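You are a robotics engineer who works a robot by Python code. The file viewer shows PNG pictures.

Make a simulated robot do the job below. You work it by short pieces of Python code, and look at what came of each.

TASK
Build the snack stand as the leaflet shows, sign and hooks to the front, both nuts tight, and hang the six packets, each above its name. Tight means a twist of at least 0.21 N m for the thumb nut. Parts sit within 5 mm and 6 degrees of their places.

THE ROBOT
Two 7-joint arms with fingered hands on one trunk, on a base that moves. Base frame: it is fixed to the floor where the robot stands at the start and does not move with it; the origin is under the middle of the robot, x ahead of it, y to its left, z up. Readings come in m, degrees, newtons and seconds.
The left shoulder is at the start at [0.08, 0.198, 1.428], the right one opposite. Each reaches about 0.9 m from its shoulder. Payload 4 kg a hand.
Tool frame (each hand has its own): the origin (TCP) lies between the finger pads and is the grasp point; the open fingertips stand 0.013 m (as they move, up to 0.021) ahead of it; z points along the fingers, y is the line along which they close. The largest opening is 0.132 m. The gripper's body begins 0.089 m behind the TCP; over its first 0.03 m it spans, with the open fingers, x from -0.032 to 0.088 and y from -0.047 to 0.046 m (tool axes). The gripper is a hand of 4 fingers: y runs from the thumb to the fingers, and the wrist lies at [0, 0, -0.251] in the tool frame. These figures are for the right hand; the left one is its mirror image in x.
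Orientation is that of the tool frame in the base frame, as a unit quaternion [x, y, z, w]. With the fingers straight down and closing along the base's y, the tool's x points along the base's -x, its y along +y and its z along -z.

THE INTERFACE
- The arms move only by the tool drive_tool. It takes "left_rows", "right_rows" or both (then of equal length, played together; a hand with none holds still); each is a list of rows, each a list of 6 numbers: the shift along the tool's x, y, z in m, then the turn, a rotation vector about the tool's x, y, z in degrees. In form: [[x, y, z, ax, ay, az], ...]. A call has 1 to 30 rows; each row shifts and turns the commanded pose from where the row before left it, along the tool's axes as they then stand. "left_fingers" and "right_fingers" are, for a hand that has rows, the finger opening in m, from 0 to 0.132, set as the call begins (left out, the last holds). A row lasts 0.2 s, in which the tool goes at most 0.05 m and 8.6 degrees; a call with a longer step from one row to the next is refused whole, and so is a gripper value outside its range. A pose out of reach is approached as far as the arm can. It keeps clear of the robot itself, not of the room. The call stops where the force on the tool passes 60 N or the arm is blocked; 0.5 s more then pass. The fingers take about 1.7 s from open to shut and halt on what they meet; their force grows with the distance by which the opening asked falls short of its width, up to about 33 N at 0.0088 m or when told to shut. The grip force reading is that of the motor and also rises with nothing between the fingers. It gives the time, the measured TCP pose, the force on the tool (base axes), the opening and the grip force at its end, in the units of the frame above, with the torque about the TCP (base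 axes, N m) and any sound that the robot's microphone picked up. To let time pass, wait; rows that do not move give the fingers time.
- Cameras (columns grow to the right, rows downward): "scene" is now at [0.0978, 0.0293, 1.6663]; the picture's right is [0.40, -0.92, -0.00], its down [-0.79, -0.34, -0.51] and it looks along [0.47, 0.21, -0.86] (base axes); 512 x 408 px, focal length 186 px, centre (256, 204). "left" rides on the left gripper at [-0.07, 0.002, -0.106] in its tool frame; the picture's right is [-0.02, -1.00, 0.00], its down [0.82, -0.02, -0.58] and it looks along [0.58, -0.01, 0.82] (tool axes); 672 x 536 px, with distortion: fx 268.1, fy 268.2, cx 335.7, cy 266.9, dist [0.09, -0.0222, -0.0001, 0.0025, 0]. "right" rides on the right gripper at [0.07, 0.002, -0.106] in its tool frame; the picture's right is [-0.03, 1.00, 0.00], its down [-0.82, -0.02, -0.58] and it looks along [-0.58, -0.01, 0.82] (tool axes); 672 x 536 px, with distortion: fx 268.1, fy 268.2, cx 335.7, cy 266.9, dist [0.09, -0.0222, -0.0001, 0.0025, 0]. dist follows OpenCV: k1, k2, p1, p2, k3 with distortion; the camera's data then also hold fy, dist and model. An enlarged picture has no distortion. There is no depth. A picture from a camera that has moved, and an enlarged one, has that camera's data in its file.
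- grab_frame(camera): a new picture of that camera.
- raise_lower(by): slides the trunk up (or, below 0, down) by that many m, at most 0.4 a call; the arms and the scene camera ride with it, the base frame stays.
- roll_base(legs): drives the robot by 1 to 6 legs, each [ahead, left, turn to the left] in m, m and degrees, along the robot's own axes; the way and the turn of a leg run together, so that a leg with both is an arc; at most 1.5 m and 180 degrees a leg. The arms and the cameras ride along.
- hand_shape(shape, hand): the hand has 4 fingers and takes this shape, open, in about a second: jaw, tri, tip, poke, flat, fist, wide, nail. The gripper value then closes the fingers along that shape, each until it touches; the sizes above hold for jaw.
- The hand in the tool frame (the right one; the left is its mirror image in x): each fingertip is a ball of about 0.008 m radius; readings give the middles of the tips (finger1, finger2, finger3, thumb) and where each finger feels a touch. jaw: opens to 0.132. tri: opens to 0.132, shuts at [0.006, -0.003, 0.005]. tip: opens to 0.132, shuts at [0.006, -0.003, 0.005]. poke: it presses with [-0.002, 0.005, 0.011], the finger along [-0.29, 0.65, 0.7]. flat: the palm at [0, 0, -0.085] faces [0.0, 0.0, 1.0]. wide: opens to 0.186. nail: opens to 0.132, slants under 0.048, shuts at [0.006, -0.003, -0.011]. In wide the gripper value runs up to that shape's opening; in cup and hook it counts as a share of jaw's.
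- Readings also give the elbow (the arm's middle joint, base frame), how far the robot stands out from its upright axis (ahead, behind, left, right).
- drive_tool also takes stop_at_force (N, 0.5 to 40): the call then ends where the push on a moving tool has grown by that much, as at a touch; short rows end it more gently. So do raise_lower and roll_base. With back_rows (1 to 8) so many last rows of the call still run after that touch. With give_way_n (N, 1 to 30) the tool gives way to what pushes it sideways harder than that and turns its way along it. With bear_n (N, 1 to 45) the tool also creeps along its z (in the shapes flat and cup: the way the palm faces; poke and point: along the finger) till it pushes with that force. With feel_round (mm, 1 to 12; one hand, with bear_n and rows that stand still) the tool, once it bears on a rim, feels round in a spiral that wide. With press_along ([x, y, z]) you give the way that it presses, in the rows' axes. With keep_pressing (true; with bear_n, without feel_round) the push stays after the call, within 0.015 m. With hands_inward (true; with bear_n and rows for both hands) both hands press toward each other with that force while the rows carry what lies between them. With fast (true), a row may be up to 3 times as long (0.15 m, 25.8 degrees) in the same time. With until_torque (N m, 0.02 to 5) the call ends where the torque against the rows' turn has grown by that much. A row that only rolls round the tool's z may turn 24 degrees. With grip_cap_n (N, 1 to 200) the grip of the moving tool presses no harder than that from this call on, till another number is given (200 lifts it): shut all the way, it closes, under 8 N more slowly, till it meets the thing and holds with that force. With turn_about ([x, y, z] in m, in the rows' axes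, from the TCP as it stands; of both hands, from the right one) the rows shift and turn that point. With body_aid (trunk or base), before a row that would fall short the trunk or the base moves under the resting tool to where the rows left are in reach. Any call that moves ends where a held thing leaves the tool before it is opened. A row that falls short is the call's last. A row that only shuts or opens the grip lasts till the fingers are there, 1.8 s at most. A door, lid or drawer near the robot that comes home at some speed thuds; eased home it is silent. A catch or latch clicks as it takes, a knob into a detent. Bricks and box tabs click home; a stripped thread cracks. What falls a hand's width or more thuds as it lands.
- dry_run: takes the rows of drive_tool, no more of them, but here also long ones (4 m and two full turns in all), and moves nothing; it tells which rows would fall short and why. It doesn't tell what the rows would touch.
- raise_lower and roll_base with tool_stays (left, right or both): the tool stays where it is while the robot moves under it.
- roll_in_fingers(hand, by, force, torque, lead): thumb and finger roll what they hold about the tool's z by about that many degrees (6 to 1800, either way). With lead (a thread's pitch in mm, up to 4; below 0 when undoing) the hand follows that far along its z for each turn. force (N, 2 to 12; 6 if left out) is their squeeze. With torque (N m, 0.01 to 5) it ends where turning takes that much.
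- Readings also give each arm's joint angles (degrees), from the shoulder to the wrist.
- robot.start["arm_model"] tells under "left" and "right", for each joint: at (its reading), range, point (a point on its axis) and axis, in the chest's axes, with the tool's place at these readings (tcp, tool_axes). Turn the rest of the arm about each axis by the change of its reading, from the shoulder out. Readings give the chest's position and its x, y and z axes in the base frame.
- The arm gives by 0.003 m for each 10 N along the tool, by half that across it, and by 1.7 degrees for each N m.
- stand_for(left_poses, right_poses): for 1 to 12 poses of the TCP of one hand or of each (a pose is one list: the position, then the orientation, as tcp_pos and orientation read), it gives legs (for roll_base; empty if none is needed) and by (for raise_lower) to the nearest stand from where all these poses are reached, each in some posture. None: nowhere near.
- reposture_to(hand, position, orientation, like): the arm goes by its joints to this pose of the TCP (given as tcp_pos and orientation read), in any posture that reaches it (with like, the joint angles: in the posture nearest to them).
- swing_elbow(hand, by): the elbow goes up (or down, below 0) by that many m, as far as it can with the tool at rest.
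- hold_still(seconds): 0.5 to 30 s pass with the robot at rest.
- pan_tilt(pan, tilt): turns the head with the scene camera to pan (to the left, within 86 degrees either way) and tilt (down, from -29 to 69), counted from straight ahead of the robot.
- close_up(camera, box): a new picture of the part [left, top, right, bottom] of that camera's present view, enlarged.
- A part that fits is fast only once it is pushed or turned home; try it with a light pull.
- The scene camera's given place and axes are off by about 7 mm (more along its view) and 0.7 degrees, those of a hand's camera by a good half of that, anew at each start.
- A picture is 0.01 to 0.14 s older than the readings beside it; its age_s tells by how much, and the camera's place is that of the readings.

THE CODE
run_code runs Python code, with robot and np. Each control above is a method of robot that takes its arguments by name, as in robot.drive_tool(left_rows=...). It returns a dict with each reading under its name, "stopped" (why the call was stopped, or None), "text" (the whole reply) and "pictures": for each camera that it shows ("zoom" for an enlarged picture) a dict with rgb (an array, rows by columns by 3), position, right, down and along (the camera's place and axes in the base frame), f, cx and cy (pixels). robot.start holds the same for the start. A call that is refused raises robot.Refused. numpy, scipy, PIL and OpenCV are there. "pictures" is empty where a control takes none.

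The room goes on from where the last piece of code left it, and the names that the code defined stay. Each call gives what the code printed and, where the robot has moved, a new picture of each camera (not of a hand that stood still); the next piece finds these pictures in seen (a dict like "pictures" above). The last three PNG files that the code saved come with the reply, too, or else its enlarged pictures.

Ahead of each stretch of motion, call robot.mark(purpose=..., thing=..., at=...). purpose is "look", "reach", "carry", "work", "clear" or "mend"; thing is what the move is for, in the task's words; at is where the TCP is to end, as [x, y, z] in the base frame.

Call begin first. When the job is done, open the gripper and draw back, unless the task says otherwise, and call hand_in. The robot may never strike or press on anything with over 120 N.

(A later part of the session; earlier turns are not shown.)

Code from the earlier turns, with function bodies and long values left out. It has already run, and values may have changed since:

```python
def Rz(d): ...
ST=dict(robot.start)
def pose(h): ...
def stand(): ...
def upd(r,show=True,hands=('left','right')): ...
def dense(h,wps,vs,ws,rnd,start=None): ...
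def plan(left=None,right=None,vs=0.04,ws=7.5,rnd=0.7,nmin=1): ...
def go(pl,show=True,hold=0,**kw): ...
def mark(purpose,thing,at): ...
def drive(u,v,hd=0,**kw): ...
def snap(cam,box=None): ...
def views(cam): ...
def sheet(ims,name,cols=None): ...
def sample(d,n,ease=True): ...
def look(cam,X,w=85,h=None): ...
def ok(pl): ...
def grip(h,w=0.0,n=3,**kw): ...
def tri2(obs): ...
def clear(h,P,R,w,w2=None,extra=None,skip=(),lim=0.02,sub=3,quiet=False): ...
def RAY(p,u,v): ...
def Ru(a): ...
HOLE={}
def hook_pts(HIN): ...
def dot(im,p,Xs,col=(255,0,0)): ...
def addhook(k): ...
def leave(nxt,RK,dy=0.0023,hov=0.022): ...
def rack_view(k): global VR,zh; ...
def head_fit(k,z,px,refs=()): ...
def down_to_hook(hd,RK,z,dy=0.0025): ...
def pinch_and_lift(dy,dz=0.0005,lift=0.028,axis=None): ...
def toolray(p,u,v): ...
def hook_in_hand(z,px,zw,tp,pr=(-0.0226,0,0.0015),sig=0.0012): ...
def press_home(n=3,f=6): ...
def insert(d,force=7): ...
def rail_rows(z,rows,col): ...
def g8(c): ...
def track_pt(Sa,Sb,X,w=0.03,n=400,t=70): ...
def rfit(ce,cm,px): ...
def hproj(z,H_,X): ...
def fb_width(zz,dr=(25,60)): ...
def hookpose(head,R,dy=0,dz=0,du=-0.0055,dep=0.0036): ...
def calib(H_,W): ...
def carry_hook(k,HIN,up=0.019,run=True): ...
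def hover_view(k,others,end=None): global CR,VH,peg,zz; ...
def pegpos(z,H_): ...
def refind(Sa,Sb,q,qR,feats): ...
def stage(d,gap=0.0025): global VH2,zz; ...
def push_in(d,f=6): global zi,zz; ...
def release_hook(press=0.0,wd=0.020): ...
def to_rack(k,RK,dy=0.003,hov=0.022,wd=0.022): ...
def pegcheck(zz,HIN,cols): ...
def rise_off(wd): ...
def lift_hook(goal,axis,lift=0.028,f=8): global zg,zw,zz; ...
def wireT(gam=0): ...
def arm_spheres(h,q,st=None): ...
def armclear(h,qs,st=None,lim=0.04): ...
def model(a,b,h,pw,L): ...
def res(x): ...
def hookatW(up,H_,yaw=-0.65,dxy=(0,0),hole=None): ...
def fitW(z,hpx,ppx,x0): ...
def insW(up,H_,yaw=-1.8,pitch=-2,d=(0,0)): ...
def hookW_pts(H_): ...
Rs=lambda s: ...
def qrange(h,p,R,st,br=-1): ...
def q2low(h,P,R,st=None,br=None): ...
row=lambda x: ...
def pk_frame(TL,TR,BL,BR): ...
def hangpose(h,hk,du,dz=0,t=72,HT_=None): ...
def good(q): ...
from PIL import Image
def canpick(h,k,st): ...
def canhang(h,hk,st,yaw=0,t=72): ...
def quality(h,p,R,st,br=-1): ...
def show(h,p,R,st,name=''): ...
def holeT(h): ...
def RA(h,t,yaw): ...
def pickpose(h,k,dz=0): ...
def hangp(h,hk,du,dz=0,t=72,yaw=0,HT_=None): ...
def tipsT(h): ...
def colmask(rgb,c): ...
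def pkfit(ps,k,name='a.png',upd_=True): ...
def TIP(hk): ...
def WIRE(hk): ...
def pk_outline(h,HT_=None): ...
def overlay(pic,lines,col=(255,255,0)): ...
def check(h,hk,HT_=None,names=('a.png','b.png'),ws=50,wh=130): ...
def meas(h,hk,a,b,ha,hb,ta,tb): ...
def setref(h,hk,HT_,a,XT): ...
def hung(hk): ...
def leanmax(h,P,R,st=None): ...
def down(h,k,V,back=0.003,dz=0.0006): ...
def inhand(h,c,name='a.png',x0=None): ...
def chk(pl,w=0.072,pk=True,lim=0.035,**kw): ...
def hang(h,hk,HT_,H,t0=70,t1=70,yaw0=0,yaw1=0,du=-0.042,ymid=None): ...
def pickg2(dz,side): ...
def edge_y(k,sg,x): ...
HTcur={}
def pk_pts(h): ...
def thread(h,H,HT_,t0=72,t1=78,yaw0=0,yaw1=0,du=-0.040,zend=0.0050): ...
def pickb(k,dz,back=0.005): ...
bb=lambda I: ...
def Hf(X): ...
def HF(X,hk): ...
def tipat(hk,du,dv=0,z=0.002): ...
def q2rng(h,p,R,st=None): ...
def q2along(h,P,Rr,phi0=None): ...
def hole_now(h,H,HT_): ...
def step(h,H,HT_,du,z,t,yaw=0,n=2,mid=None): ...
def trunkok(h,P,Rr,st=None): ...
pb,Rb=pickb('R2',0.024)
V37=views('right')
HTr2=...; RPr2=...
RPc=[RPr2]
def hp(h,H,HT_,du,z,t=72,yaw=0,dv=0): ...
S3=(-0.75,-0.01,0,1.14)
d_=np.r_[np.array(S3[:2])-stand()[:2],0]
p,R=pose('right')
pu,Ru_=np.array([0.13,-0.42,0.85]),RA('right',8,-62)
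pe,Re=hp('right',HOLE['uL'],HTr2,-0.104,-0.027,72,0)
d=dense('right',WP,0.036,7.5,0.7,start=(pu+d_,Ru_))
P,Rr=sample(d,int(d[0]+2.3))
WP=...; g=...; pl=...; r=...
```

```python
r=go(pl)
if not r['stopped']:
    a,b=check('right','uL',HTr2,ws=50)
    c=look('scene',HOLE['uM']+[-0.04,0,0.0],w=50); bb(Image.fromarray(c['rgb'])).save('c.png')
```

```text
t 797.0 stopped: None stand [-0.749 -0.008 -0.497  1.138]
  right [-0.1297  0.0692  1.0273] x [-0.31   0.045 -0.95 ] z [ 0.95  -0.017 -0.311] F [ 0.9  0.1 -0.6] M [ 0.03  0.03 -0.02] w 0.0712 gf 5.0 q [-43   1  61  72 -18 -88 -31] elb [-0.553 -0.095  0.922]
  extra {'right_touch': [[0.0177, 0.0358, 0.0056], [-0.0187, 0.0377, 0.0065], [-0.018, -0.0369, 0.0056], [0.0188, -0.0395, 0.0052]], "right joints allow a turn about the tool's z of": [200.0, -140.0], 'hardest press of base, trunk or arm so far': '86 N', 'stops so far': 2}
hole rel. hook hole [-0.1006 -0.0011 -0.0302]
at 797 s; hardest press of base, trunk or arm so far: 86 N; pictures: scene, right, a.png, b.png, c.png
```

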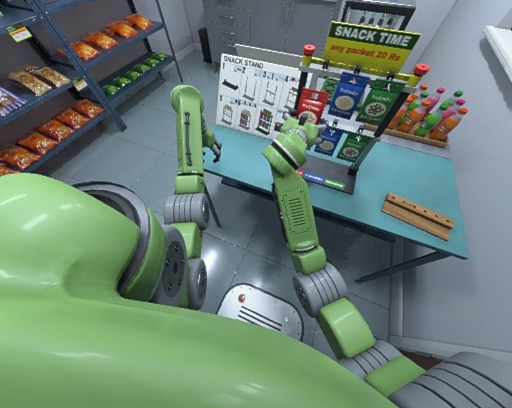

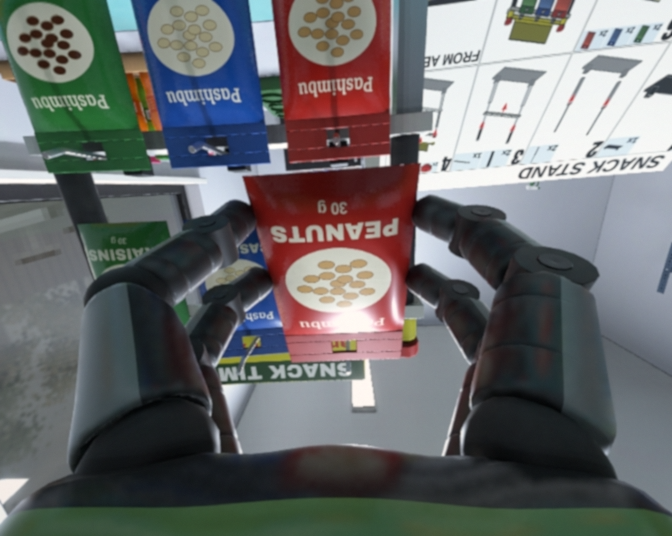

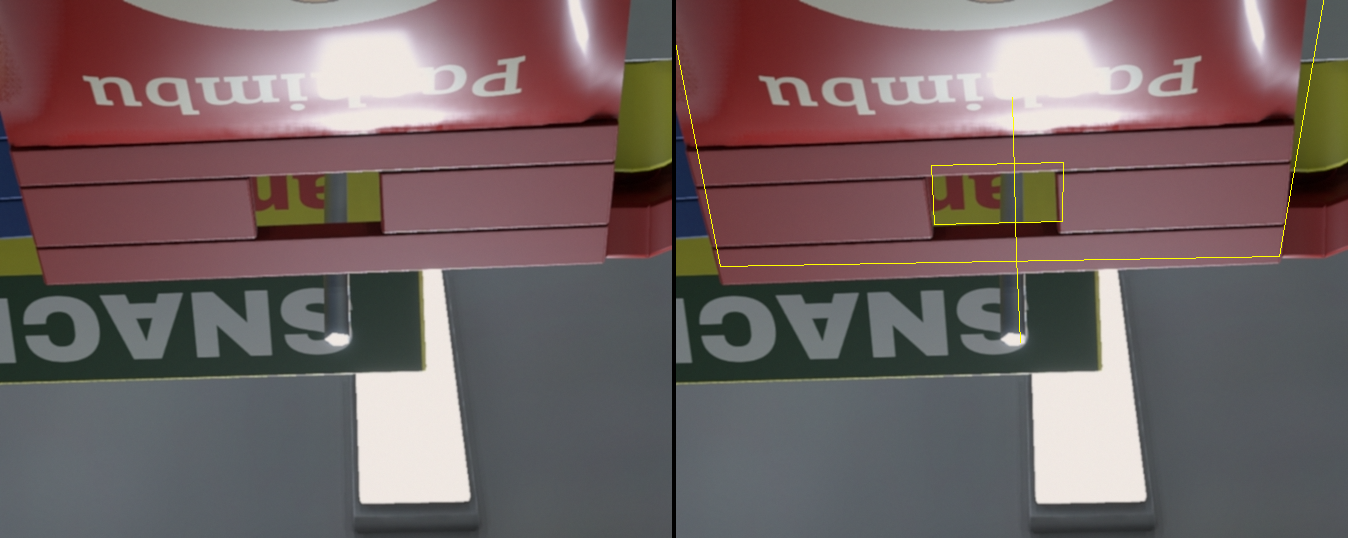

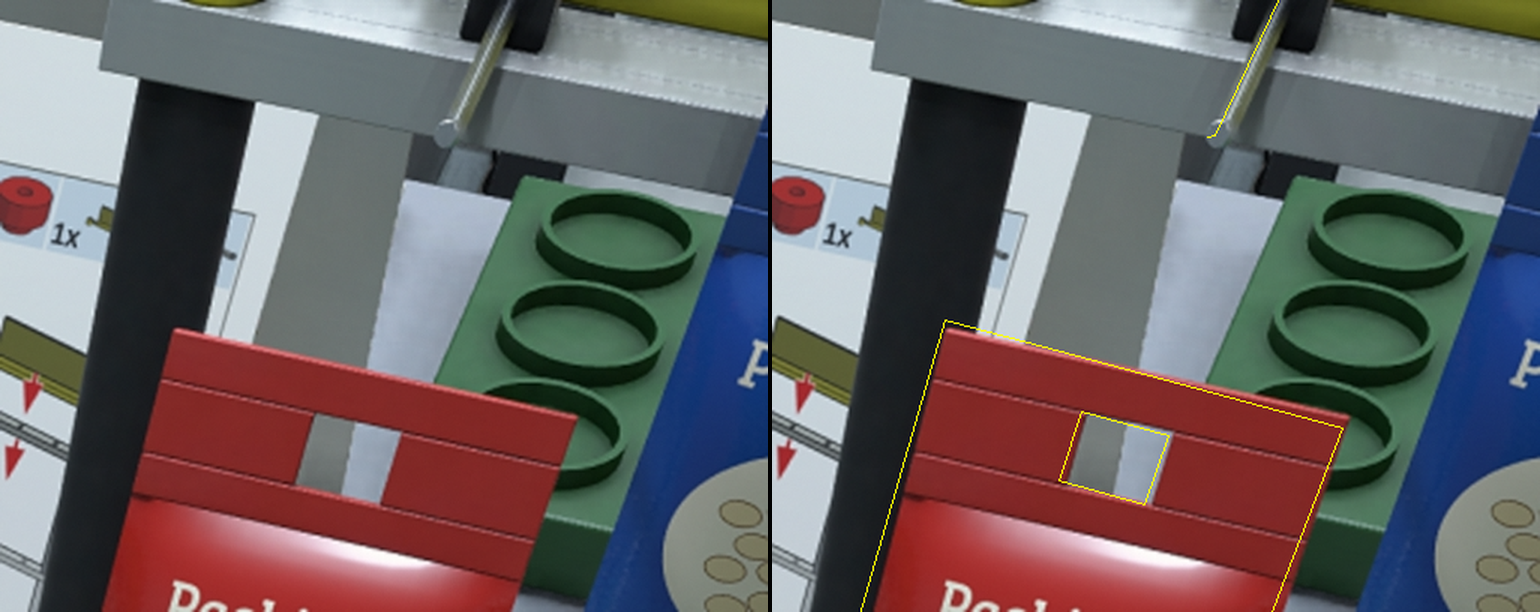

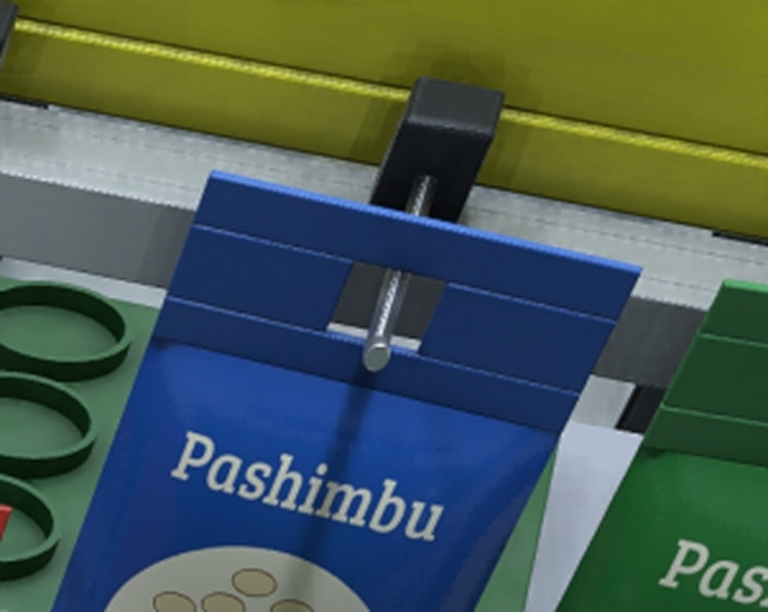

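```python
HTm,XT=meas('right','uL',a,b,(318,205),(348,458),(338,339),(445,133))
Hh=setref('right','uL',HTm,a,XT); print(Hh-HOLE['uL'],HTm-HTr2)
for uv in((213,175),(641,271)):
    o,d=RAY(c,uv[0]/1.5,uv[1]/1.5); print('blue corner',HF(o+d*(HOLE['uM'][2]+0.0158-o[2])/d[2],'uM'))
o,d=RAY(c,376/1.5,356/1.5); print('loaded tip',HF(o+d*(HOLE['uM'][2]+0.0078-o[2])/d[2],'uM'))
pl=plan(right=[hp('right',Hh,HTm,-0.096,0.006,72,0),hp('right',Hh,HTm,-0.0845,0.0126,72,0)],vs=0.013,rnd=0.6)
r=go(pl); print(hole_now('right',Hh,HTm)); a,b=check('right','uL',HTm,ws=40)
```

```text
hole [-0.102   0.0666  1.0957] [0.35 0.35] in tool [-0.0731  0.0017  0.0067] | tip [-0.0746  0.0672  1.1378] [0.18 0.18] minus model [ 1.2 -1.1  0.3]
[ 0.0017 -0.0002 -0.0003] [-0.      0.      0.0004]
blue corner [-0.0402  0.0355  0.0158]
blue corner [-0.045  -0.0374  0.0158]
loaded tip [-0.0732 -0.0005  0.0078]
t 798.5 stopped: None stand [-0.75  -0.009 -0.503  1.142]
  right [-0.1125  0.072   1.0703] x [-0.31   0.044 -0.95 ] z [ 0.95  -0.019 -0.311] F [-0.1  0.2 -0.6] M [-0.04  0.02 -0.02] w 0.0712 gf 5.2 q [-42   8  63  66 -15 -90 -32] elb [-0.529 -0.082  0.952]
  extra {'right_touch': [[0.0186, 0.0354, 0.0059], [-0.0192, 0.0366, 0.0058], [-0.0178, -0.0373, 0.0064], [0.0194, -0.0392, 0.0055]], "right joints allow a turn about the tool's z of": [200.0, -140.0], 'hardest press of base, trunk or arm so far': '86 N', 'stops so far': 2}
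[-0.0847  0.0021  0.0131]
hole rel. hook hole [-0.0831  0.002   0.0127]
at 799 s; hardest press of base, trunk or arm so far: 86 N; pictures: scene, right, a.png, b.png
```

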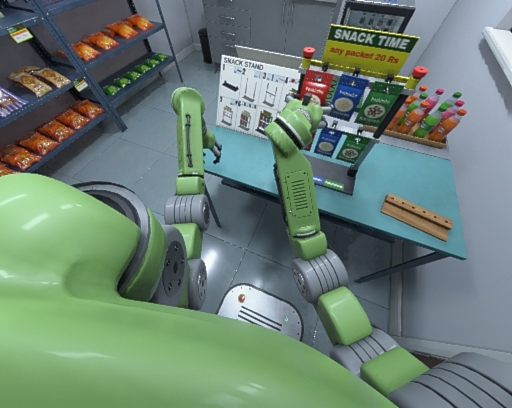

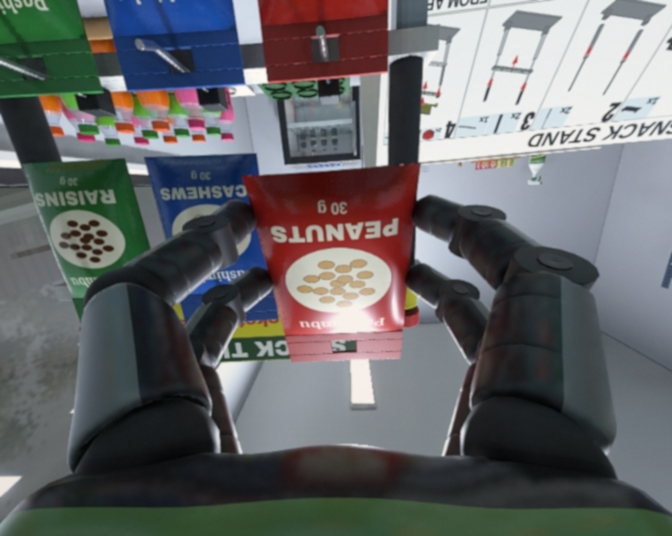

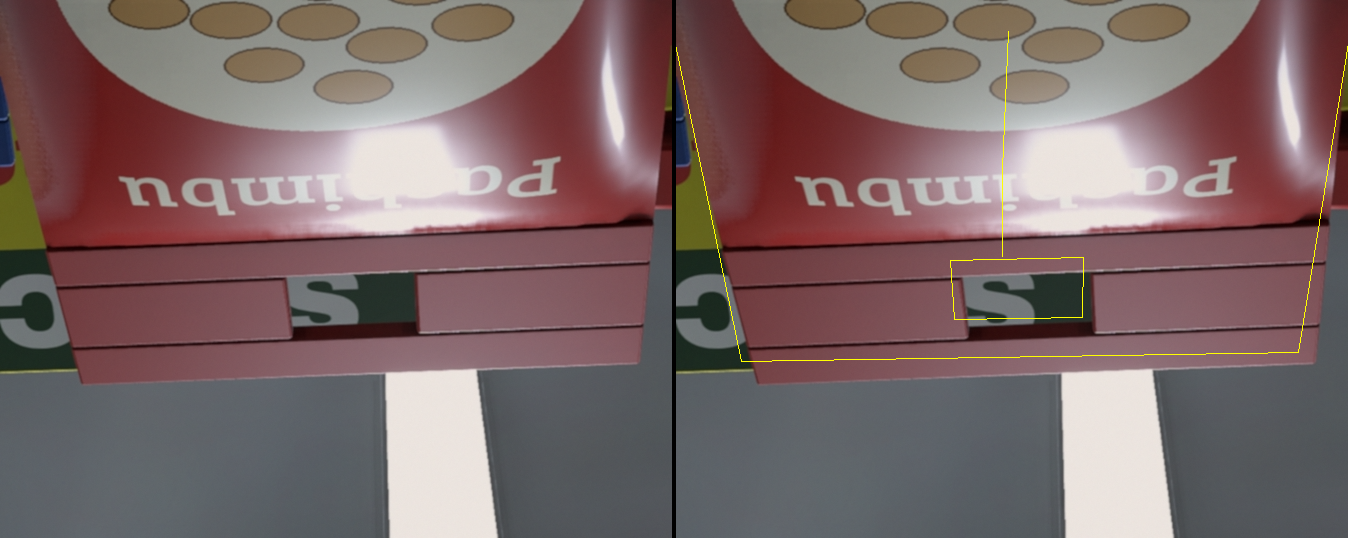

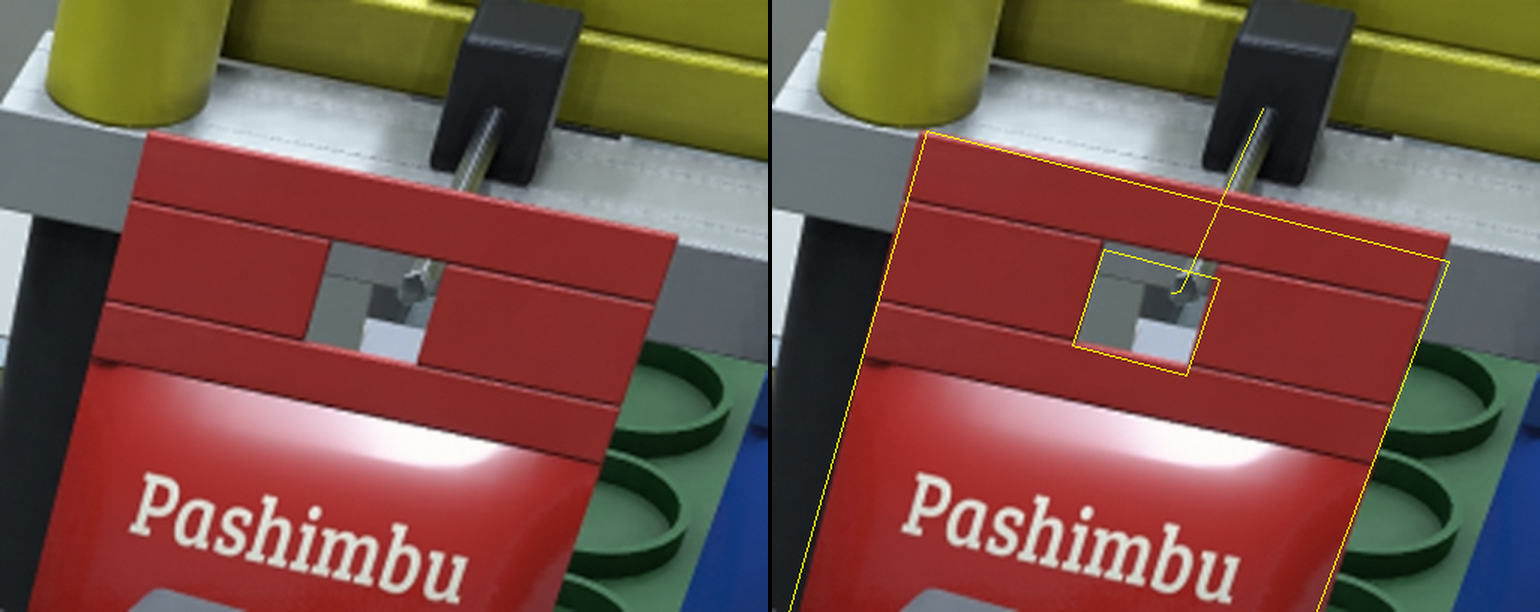

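```python
Xh,e=tri2([(a,353,303),(b,374/1.5,302/1.5)]); o,d=RAY(b,413/1.5,287/1.5); Xt=o+d*((XT-o)@d); print(Xh,e,Xt,Xt-XT)
o,d=RAY(b,374/1.5,302/1.5); Xh2=o+d*((Xh-o)@d); rel_=Xh2+np.array([0.001,0,0])-Xt; print('hole - tip',np.round(rel_,4))
p,R=pose('right'); Hh2=(p+R@HTm)-rel_-(TIP('uL')-HOLE['uL']); print(Hh2-Hh); Hh=0.35*Hh+0.65*Hh2; print(hole_now('right',Hh,HTm))
for du,z,t,yw,n in((-0.0735,0.0115,72,0,2),(-0.060,0.007,73,-1,2),(-0.040,0.0052,74,-2.5,3)):
    g,e=step('right',Hh,HTm,du,z,t,yw,n)
    if not g or abs(e[2]-z)>0.003: break
a,b=check('right','uL',HTm,ws=70,wh=260)
```

```text
[-0.0838  0.0712  1.1394] [0.53 0.53] [-0.0745  0.0668  1.138 ] [ 0.0001 -0.0005  0.0002]
hole - tip [-0.0083  0.004   0.0014]
[-0.0009 -0.0017 -0.0008]
[-0.0842  0.0033  0.0136]
to (-0.0735, 0.0115) -> [-0.0746  0.0005  0.0127] None touches 4 w 0.0712
to (-0.06, 0.007) -> [-0.0586 -0.0029  0.0059] None touches 4 w 0.0712
to (-0.04, 0.0052) -> [-0.0405  0.002   0.0042] None touches 4 w 0.0712
hole rel. hook hole [-0.0394  0.0007  0.0034]
at 802 s; hardest press of base, trunk or arm so far: 86 N; pictures: scene, right, a.png, b.png
```

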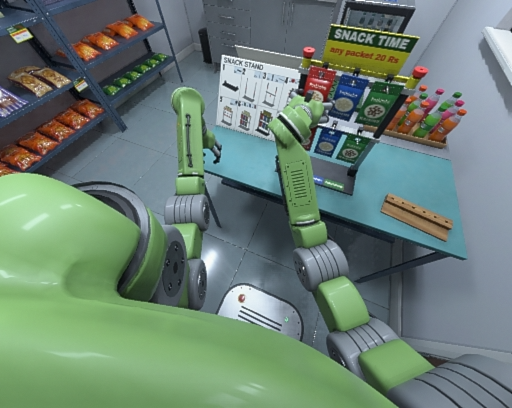

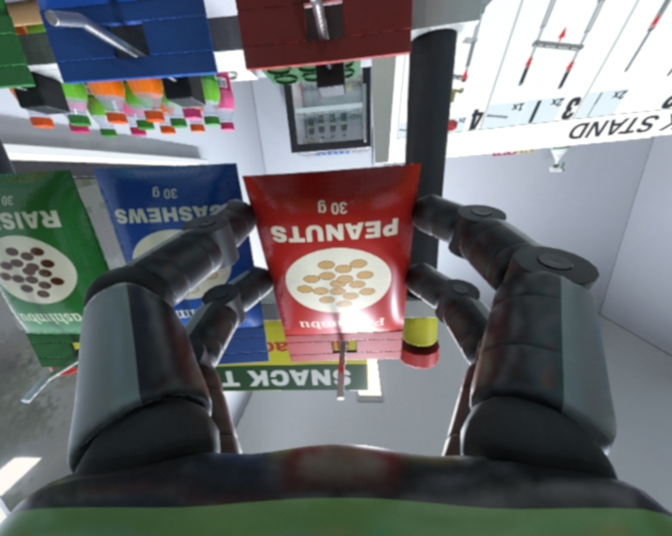

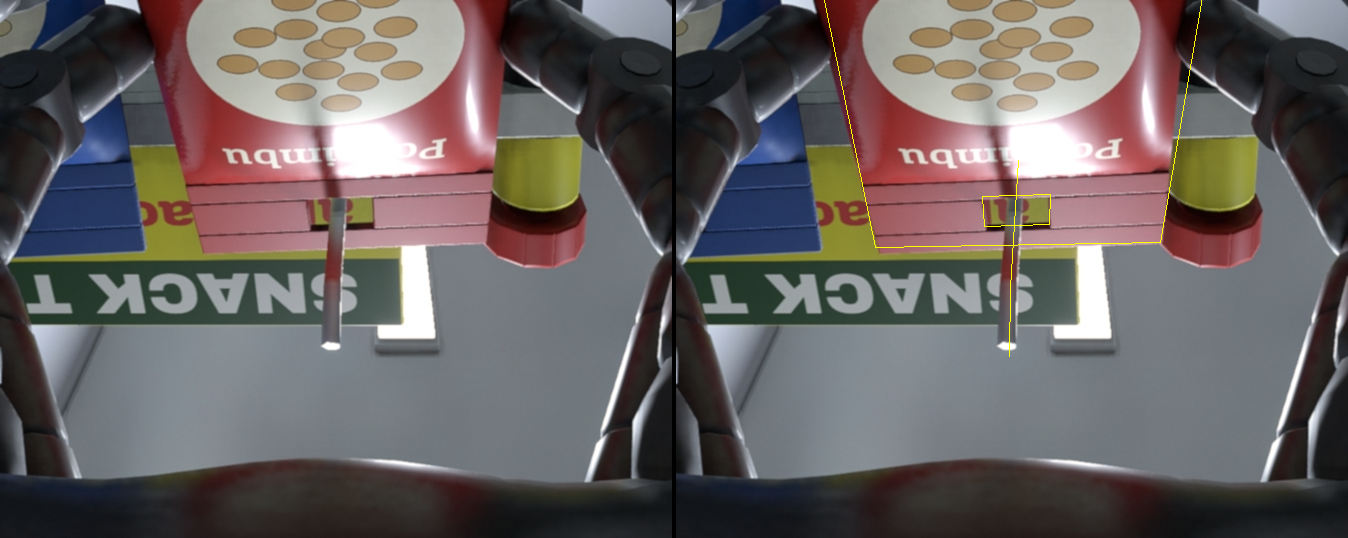

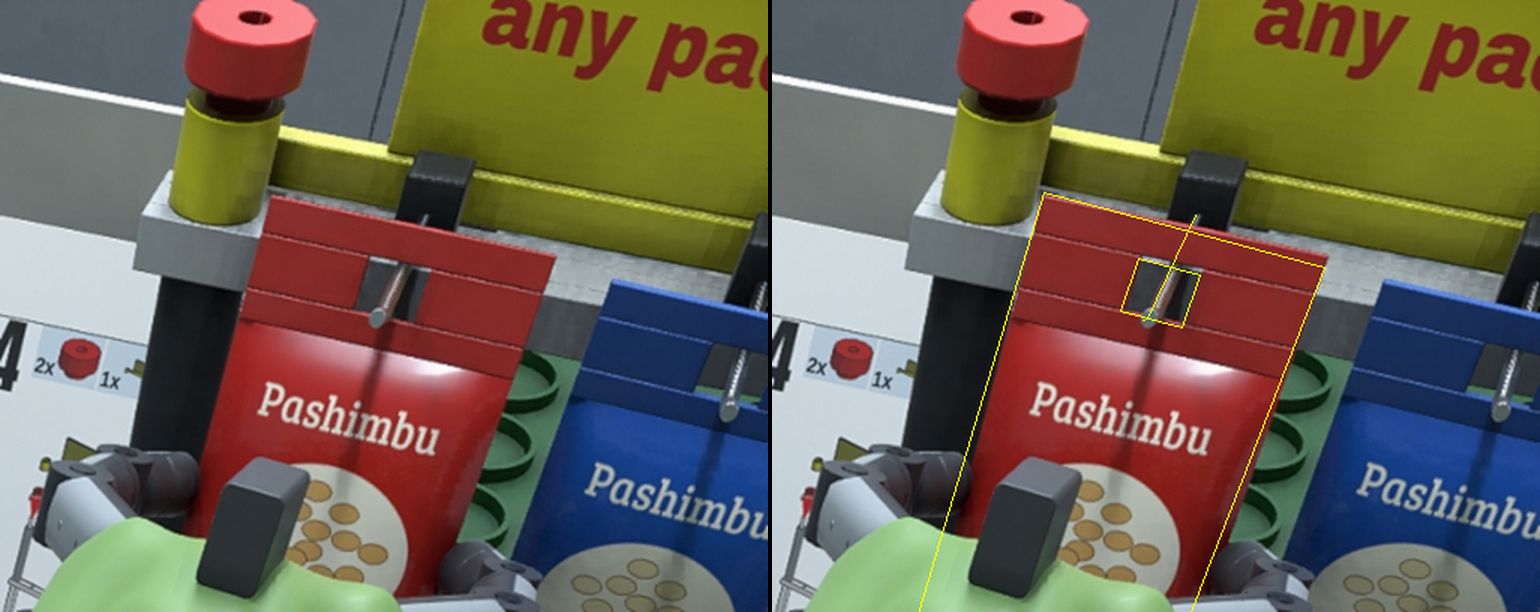

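```python
p,R=pose('right'); mark('clear','peanuts packet',p+[-0.09,-0.05,-0.02])
ST.pop('right_touch',None); r=grip('right',0.085,n=3); hung('uL')
if not r.get('right_touch'):
    p,R=pose('right')
    pl=plan(right=[(p+[-0.045,0,0],R),(np.array([-0.175,-0.02,1.03]),RA('right',68,0))],vs=0.03,rnd=0.6)
    if chk(pl,w=0.085,pk=False) and trunkok('right',*pl['right']): r=go(pl)
Image.fromarray(snap('scene',[280,10,450,146])['rgb']).resize((1024,816),Image.LANCZOS).save('a.png')
```

```text
t 803.5 stopped: None stand [-0.75  -0.009 -0.503  1.142]
  right [-0.0663  0.0711  1.0601] x [-0.269  0.054 -0.962] z [ 0.961 -0.051 -0.271] F [-0.1  0.6  0.2] M [-0.    0.05 -0.01] w 0.0826 gf 0.1 q [-39  14  57  60 -20 -81 -32] elb [-0.508 -0.077  0.96 ]
  extra {'left_mean force': [0.07, 0.03, -0.01], 'right_mean force': [0.08, -0.03, -0.22], "right joints allow a turn about the tool's z of": [200.0, -140.0], 'hardest press of base, trunk or arm so far': '86 N', 'stops so far': 2}
right 7 rows
  clearance: pkuM 1mm@0.0 [-18 -50   5]; pkuL 7mm@0.0 [-18 -50   5]
  lean 0.000, q1 -42..-36, least |q6| 69, least margin 43
  arm clearance: 
  q1,lowest q2 [(-39, 5), (-40, 1), (-42, -6), (-41, -13), (-40, -18), (-38, -27), (-37, -28), (-36, -31)] fine []
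t 805.7 stopped: None stand [-0.75  -0.008 -0.497  1.147]
  right [-0.1757 -0.0198  1.0313] x [-0.375 -0.001 -0.927] z [ 0.927  0.003 -0.375] F [0.2 0.1 0.3] M [-0.01  0.03  0.02] w 0.0826 gf 0.0 q [-36 -19  72  88  -5 -94 -39] elb [-0.595 -0.151  0.915]
  extra {"right joints allow a turn about the tool's z of": [210.0, -130.0], 'hardest press of base, trunk or arm so far': '86 N', 'stops so far': 2}
at 806 s; hardest press of base, trunk or arm so far: 86 N; pictures: scene, right, a.png
```

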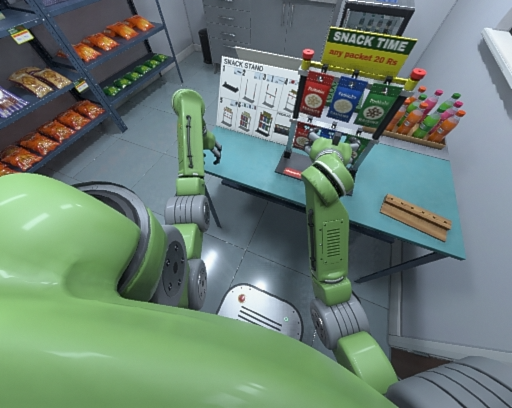

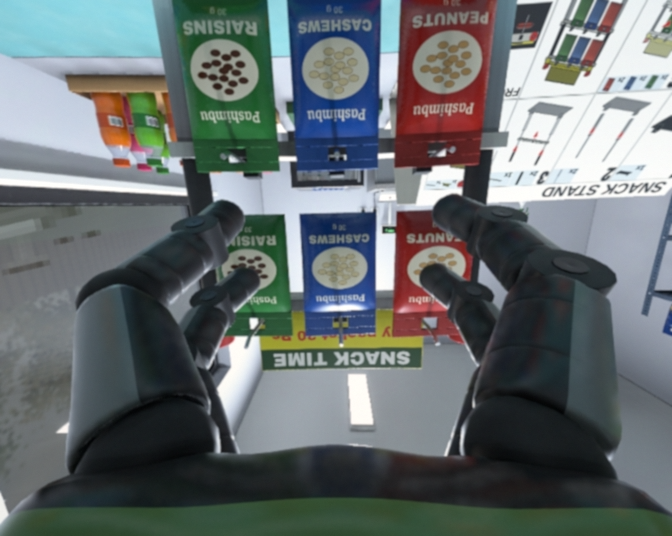

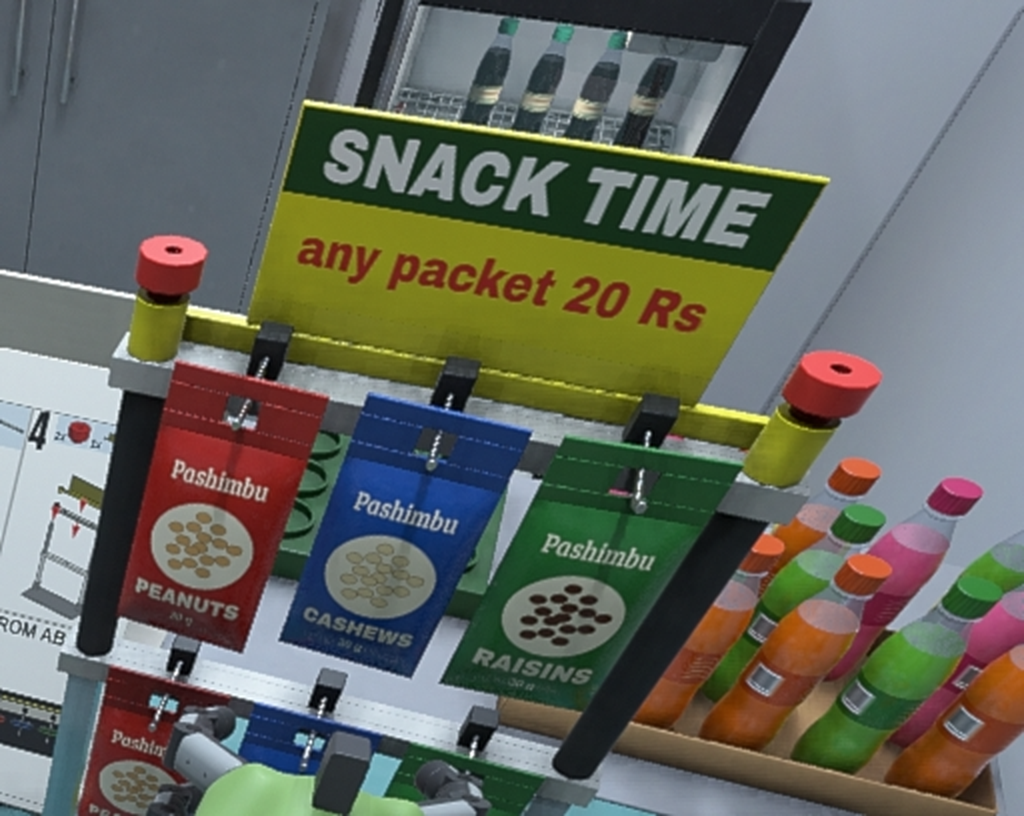

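```python
upd(robot.hold_still(seconds=15),show=False)
FA={};FB={};rows=[]
for hk in('uL','uM','uR','lL','lM','lR'):
    X=HOLE[hk]+[-0.045,0,0.005]
    FB[hk]=look('scene',X,w=50 if hk[0]=='u' else 40); FA[hk]=look('right',X,w=112)
sheet([Image.fromarray(FB[k]['rgb']) for k in FB],'a.png',3)
sheet([Image.fromarray(FA[k]['rgb']).resize((504,403),Image.LANCZOS) for k in FA],'b.png',3)
```

```text
at 822 s; hardest press of base, trunk or arm so far: 86 N; pictures: scene, a.png, b.png
```

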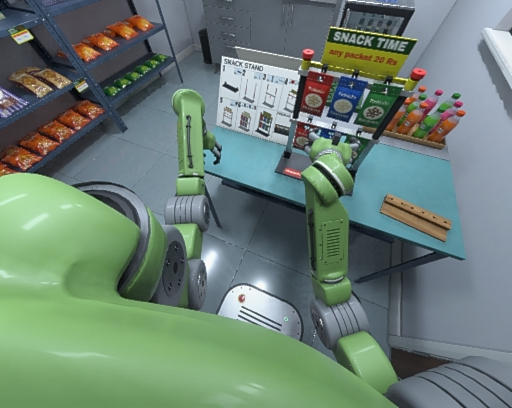

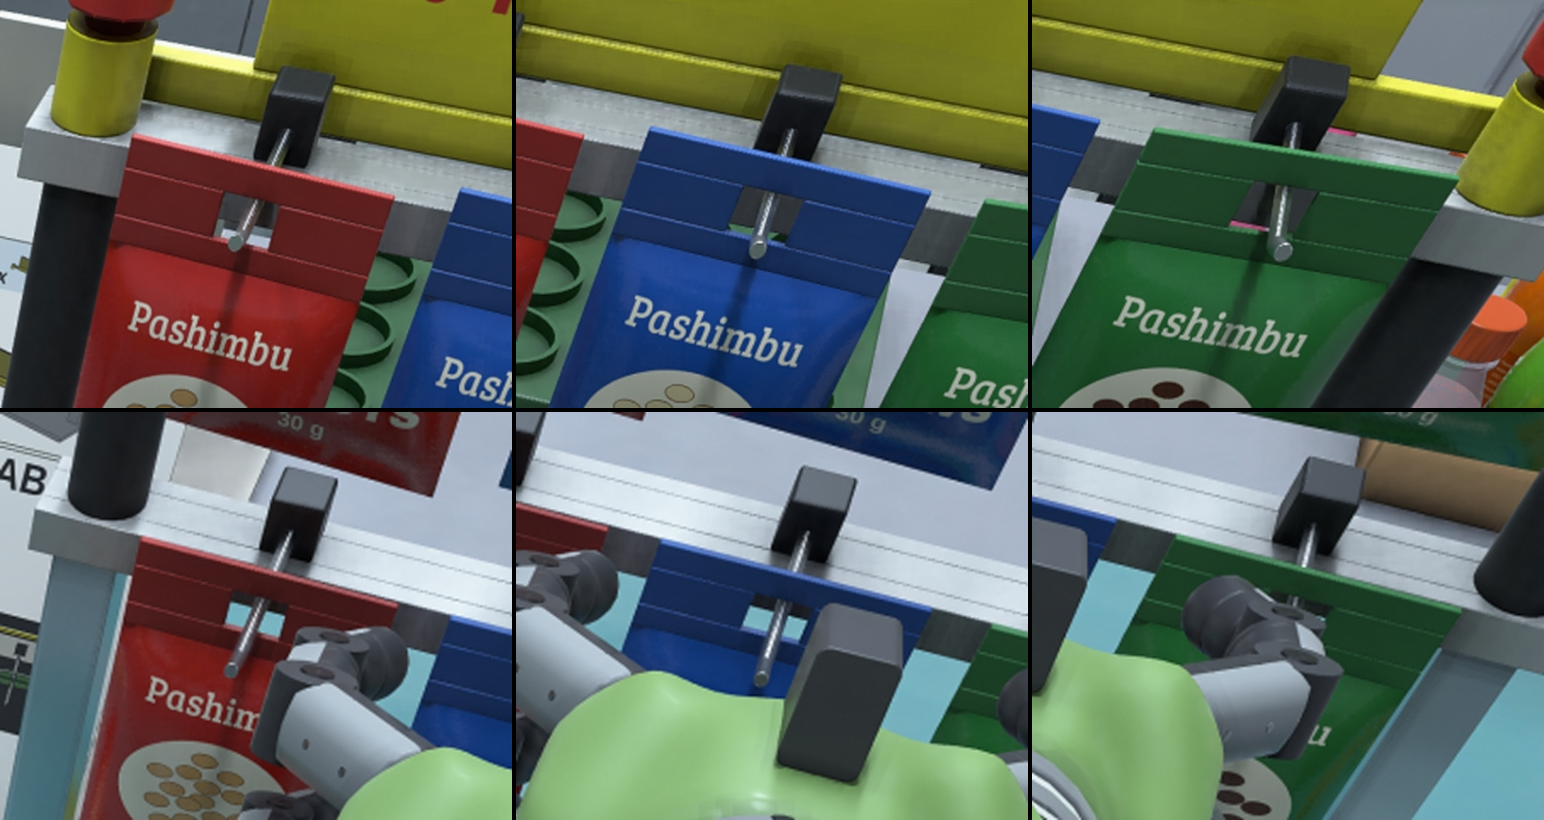

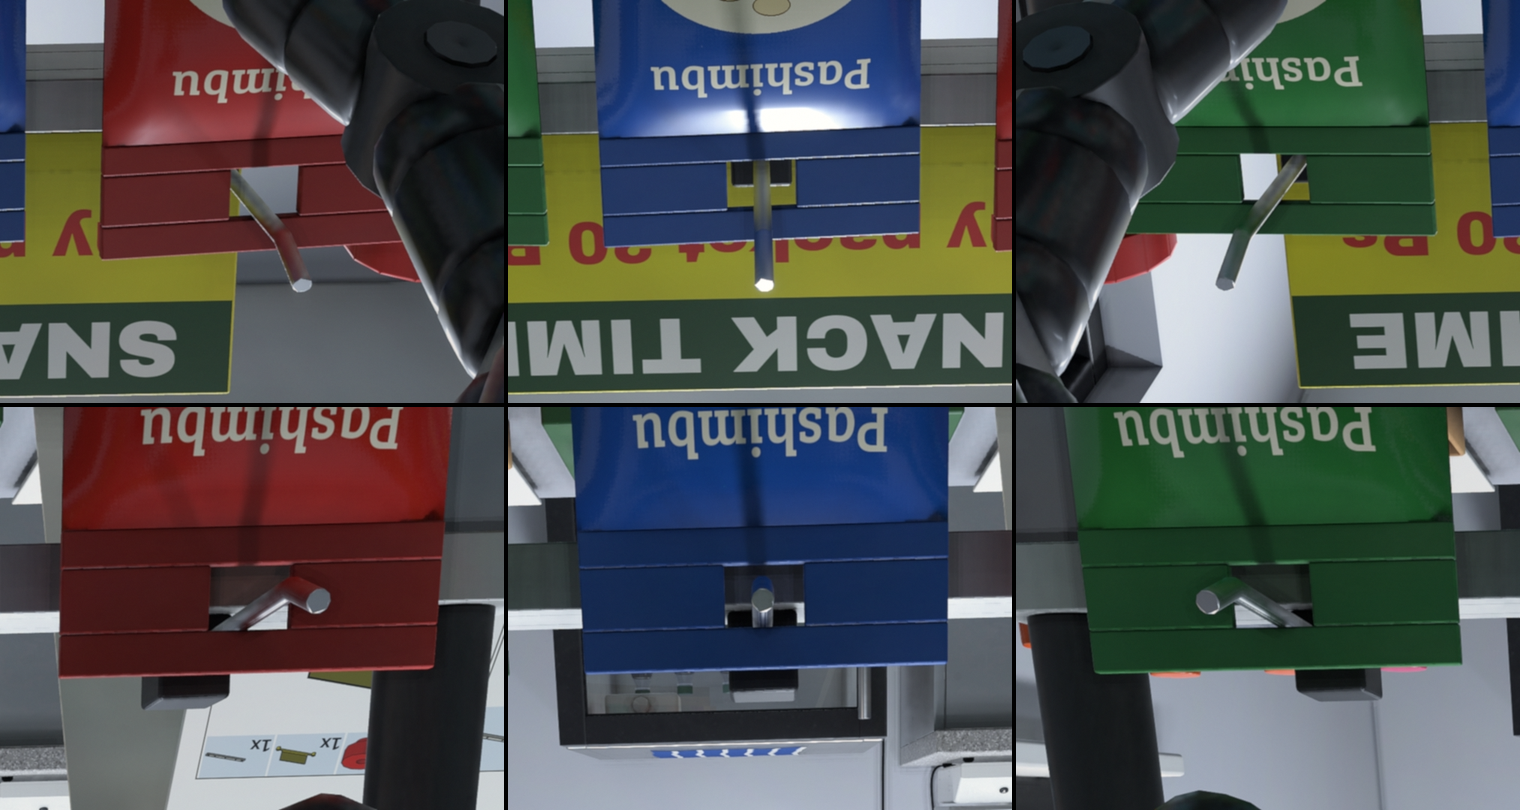

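```python
ks=['uL','uM','uR','lL','lM','lR']
def sb(k,x,y): i=ks.index(k); return (FB[k],x-516*(i%3),y-412*(i//3))
def sa(k,x,y): i=ks.index(k); return (FA[k],(x-508*(i%3))*672/504,(y-407*(i//3))*672/504)
tips={'uL':((302,285),(235,243)),'uM':((764,285),(758,249)),'uR':((1225,284),(1283,251)),'lL':((318,600),(231,671)),'lM':((763,601),(761,680))}
for k,(ha,sc) in tips.items():
    X,e=tri2([sa(k,*ha),sb(k,*sc)]); x=HF(X,k); print(k,'tip',x,e,'tilt from unloaded %.1f deg'%np.degrees((0.0124-x[2])/0.0745))
cor={'uL':[None,((101,260),(393,200))],'uM':[((920,233),(650,132)),((605,246),(931,194))],'uR':[((1435,234),(1153,132)),None],
     'lL':[((433,666),(141,541)),((61,676),(397,608))],'lM':[((945,662),(661,544)),((587,672),(931,611))],'lR':[((1461,663),(1176,539)),((1095,672),(1459,611))]}
for k,cs in cor.items():
    print(k,[None if c_ is None else (HF(tri2([sa(k,*c_[0]),sb(k,*c_[1])])[0],k).tolist()) for c_ in cs])
for k,uv in(('uL',(134,139)),('uR',(1458,179))):
    pic,x,y=sb(k,*uv); o,d=RAY(pic,x,y); print(k,'other corner',HF(o+d*(HOLE[k][2]+0.0158-o[2])/d[2],k))
```

```text
uL tip [-0.0758 -0.0008  0.0086] [0.11 0.11] tilt from unloaded 2.9 deg
uM tip [-0.0752 -0.0005  0.0088] [0.02 0.02] tilt from unloaded 2.8 deg
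uR tip [-0.0749  0.0001  0.0084] [0.1 0.1] tilt from unloaded 3.1 deg
lL tip [-0.0761 -0.0006  0.0092] [0.06 0.06] tilt from unloaded 2.5 deg
lM tip [-0.0767 -0.0003  0.0096] [0.15 0.15] tilt from unloaded 2.2 deg
uL [None, [-0.0513, -0.0362, 0.0153]]
uM [[-0.0412, 0.036, 0.0155], [-0.0442, -0.0373, 0.0154]]
uR [[-0.0431, 0.0374, 0.0149], None]
lL [[-0.0413, 0.0365, 0.0164], [-0.0422, -0.0366, 0.0164]]
lM [[-0.0412, 0.0363, 0.0164], [-0.0401, -0.0364, 0.0162]]
lR [[-0.0405, 0.0353, 0.0162], [-0.0402, -0.0379, 0.0159]]
uL other corner [-0.0475  0.0362  0.0158]
uR other corner [-0.0386 -0.0359  0.0158]
at 822 s; hardest press of base, trunk or arm so far: 86 N; pictures: none, as the robot has not moved
```

```python
Rn=RA('right',70,-0.65); off=Rn@np.array([-0.018,0,0.0048]); HL=HOLE['uL']+[0.0015,-0.001,-0.0005]
def tipat(du,dv=0,z=0.002): return HL+Rz(-0.65)@np.array([du,dv,z])-off
pl=plan(right=[(tipat(-0.105,-0.006,0),Rn),(tipat(-0.071),Rn)],vs=0.022,rnd=0.5)
P,Rr=pl['right']; print(len(P)-1); o=clear('right',P,Rr,0.032,lim=0.03); o2=clear('right',P[:4],Rr[:4],0.085,lim=0.03)
if trunkok('right',P,Rr) and ok(pl) and min([v[0] for v in list(o.values())+list(o2.values())]+[1])>0.007:
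    mark('reach','peanuts packet',P[-1]); r=go(pl,right_fingers=0.032); p,R=pose('right')
    print('tips',[np.round(Rz(0.65)@(p+R@np.array(t)-HL),4) for t in ST['right_fingertips']])
    b=look('scene',HOLE['uL']+[-0.05,0,0],w=60); bb(Image.fromarray(b['rgb'])).save('a.png')
```

```text
9
  clearance: wireuL 12mm@7.7 [-18  24   5]; pkuL 11mm@9.0 [-18  24   5]; pkuM 24mm@9.0 [-18 -26   2]
  clearance: 
  q1,lowest q2 [(-36, -31), (-36, -29), (-37, -24), (-38, -19), (-39, -14), (-40, -8), (-40, -1), (-40, 2), (-39, 7), (-38, 8)] fine []
t 823.7 stopped: None stand [-0.749 -0.009 -0.503  1.148]
  right [-0.0783  0.0663  1.112 ] x [-0.35   0.005 -0.937] z [ 0.936 -0.014 -0.35 ] F [-0.5 -0.6 -0.3] M [-0.04  0.07 -0.02] w 0.0317 gf 0.1 q [-38  17  65  56 -10 -91 -37] elb [-0.5   -0.074  0.996]
  extra {"right joints allow a turn about the tool's z of": [210.0, -130.0], 'hardest press of base, trunk or arm so far': '86 N', 'stops so far': 2}
tips [array([-0.0818,  0.0224, -0.0305]), array([-0.0686,  0.0224,  0.0026]), array([-0.0685, -0.0244,  0.0022]), array([-0.0813, -0.0254, -0.0313])]
at 824 s; hardest press of base, trunk or arm so far: 86 N; pictures: scene, right, a.png
```

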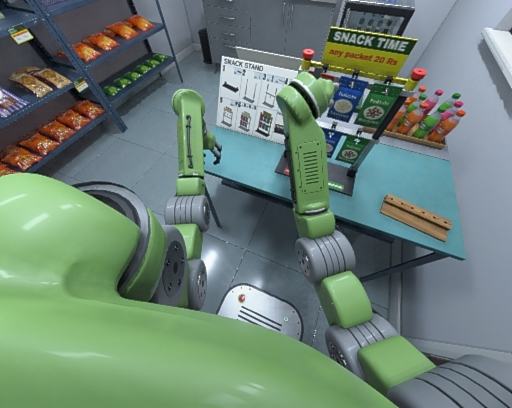

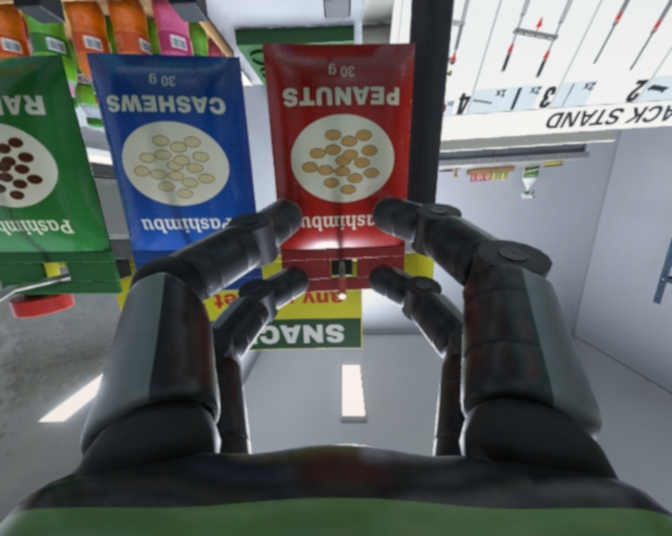

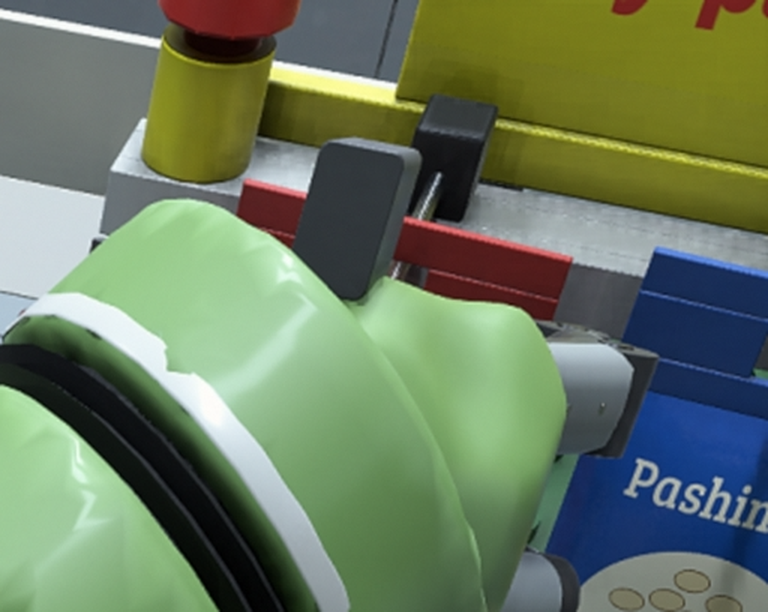

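```python
p,R=pose('right'); D_=np.array([0.0190,0.0008,0.0]); mark('work','peanuts packet',p+D_)
W=np.array([p+D_*s for s in(0,0.3,0.55,0.75,0.9,1)])
r=go({'right':(W,np.array([R]*len(W)))},stop_at_force=2.5); p,R=pose('right')
print('tips',[np.round(Rz(0.65)@(p+R@np.array(t)-HL),4) for t in ST['right_fingertips']])
b=look('scene',HOLE['uL']+[-0.04,-0.02,0.005],w=60); bb(Image.fromarray(b['rgb'])).save('a.png')
```

```text
t 825.1 stopped: None stand [-0.749 -0.009 -0.503  1.148]
  right [-0.0587  0.0699  1.1131] x [-0.348  0.005 -0.938] z [ 0.938 -0.011 -0.348] F [-0.1 -0.3  0.2] M [ 0.01 -0.    0.01] w 0.0317 gf 0.0 q [-37  21  62  53 -10 -89 -38] elb [-0.488 -0.071  1.008]
  extra {"right joints allow a turn about the tool's z of": [210.0, -130.0], 'hardest press of base, trunk or arm so far': '86 N', 'stops so far': 2}
tips [array([-0.0623,  0.0262, -0.0294]), array([-0.0491,  0.0262,  0.0037]), array([-0.049 , -0.0206,  0.0034]), array([-0.0616, -0.0216, -0.0302])]
at 825 s; hardest press of base, trunk or arm so far: 86 N; pictures: scene, right, a.png
```

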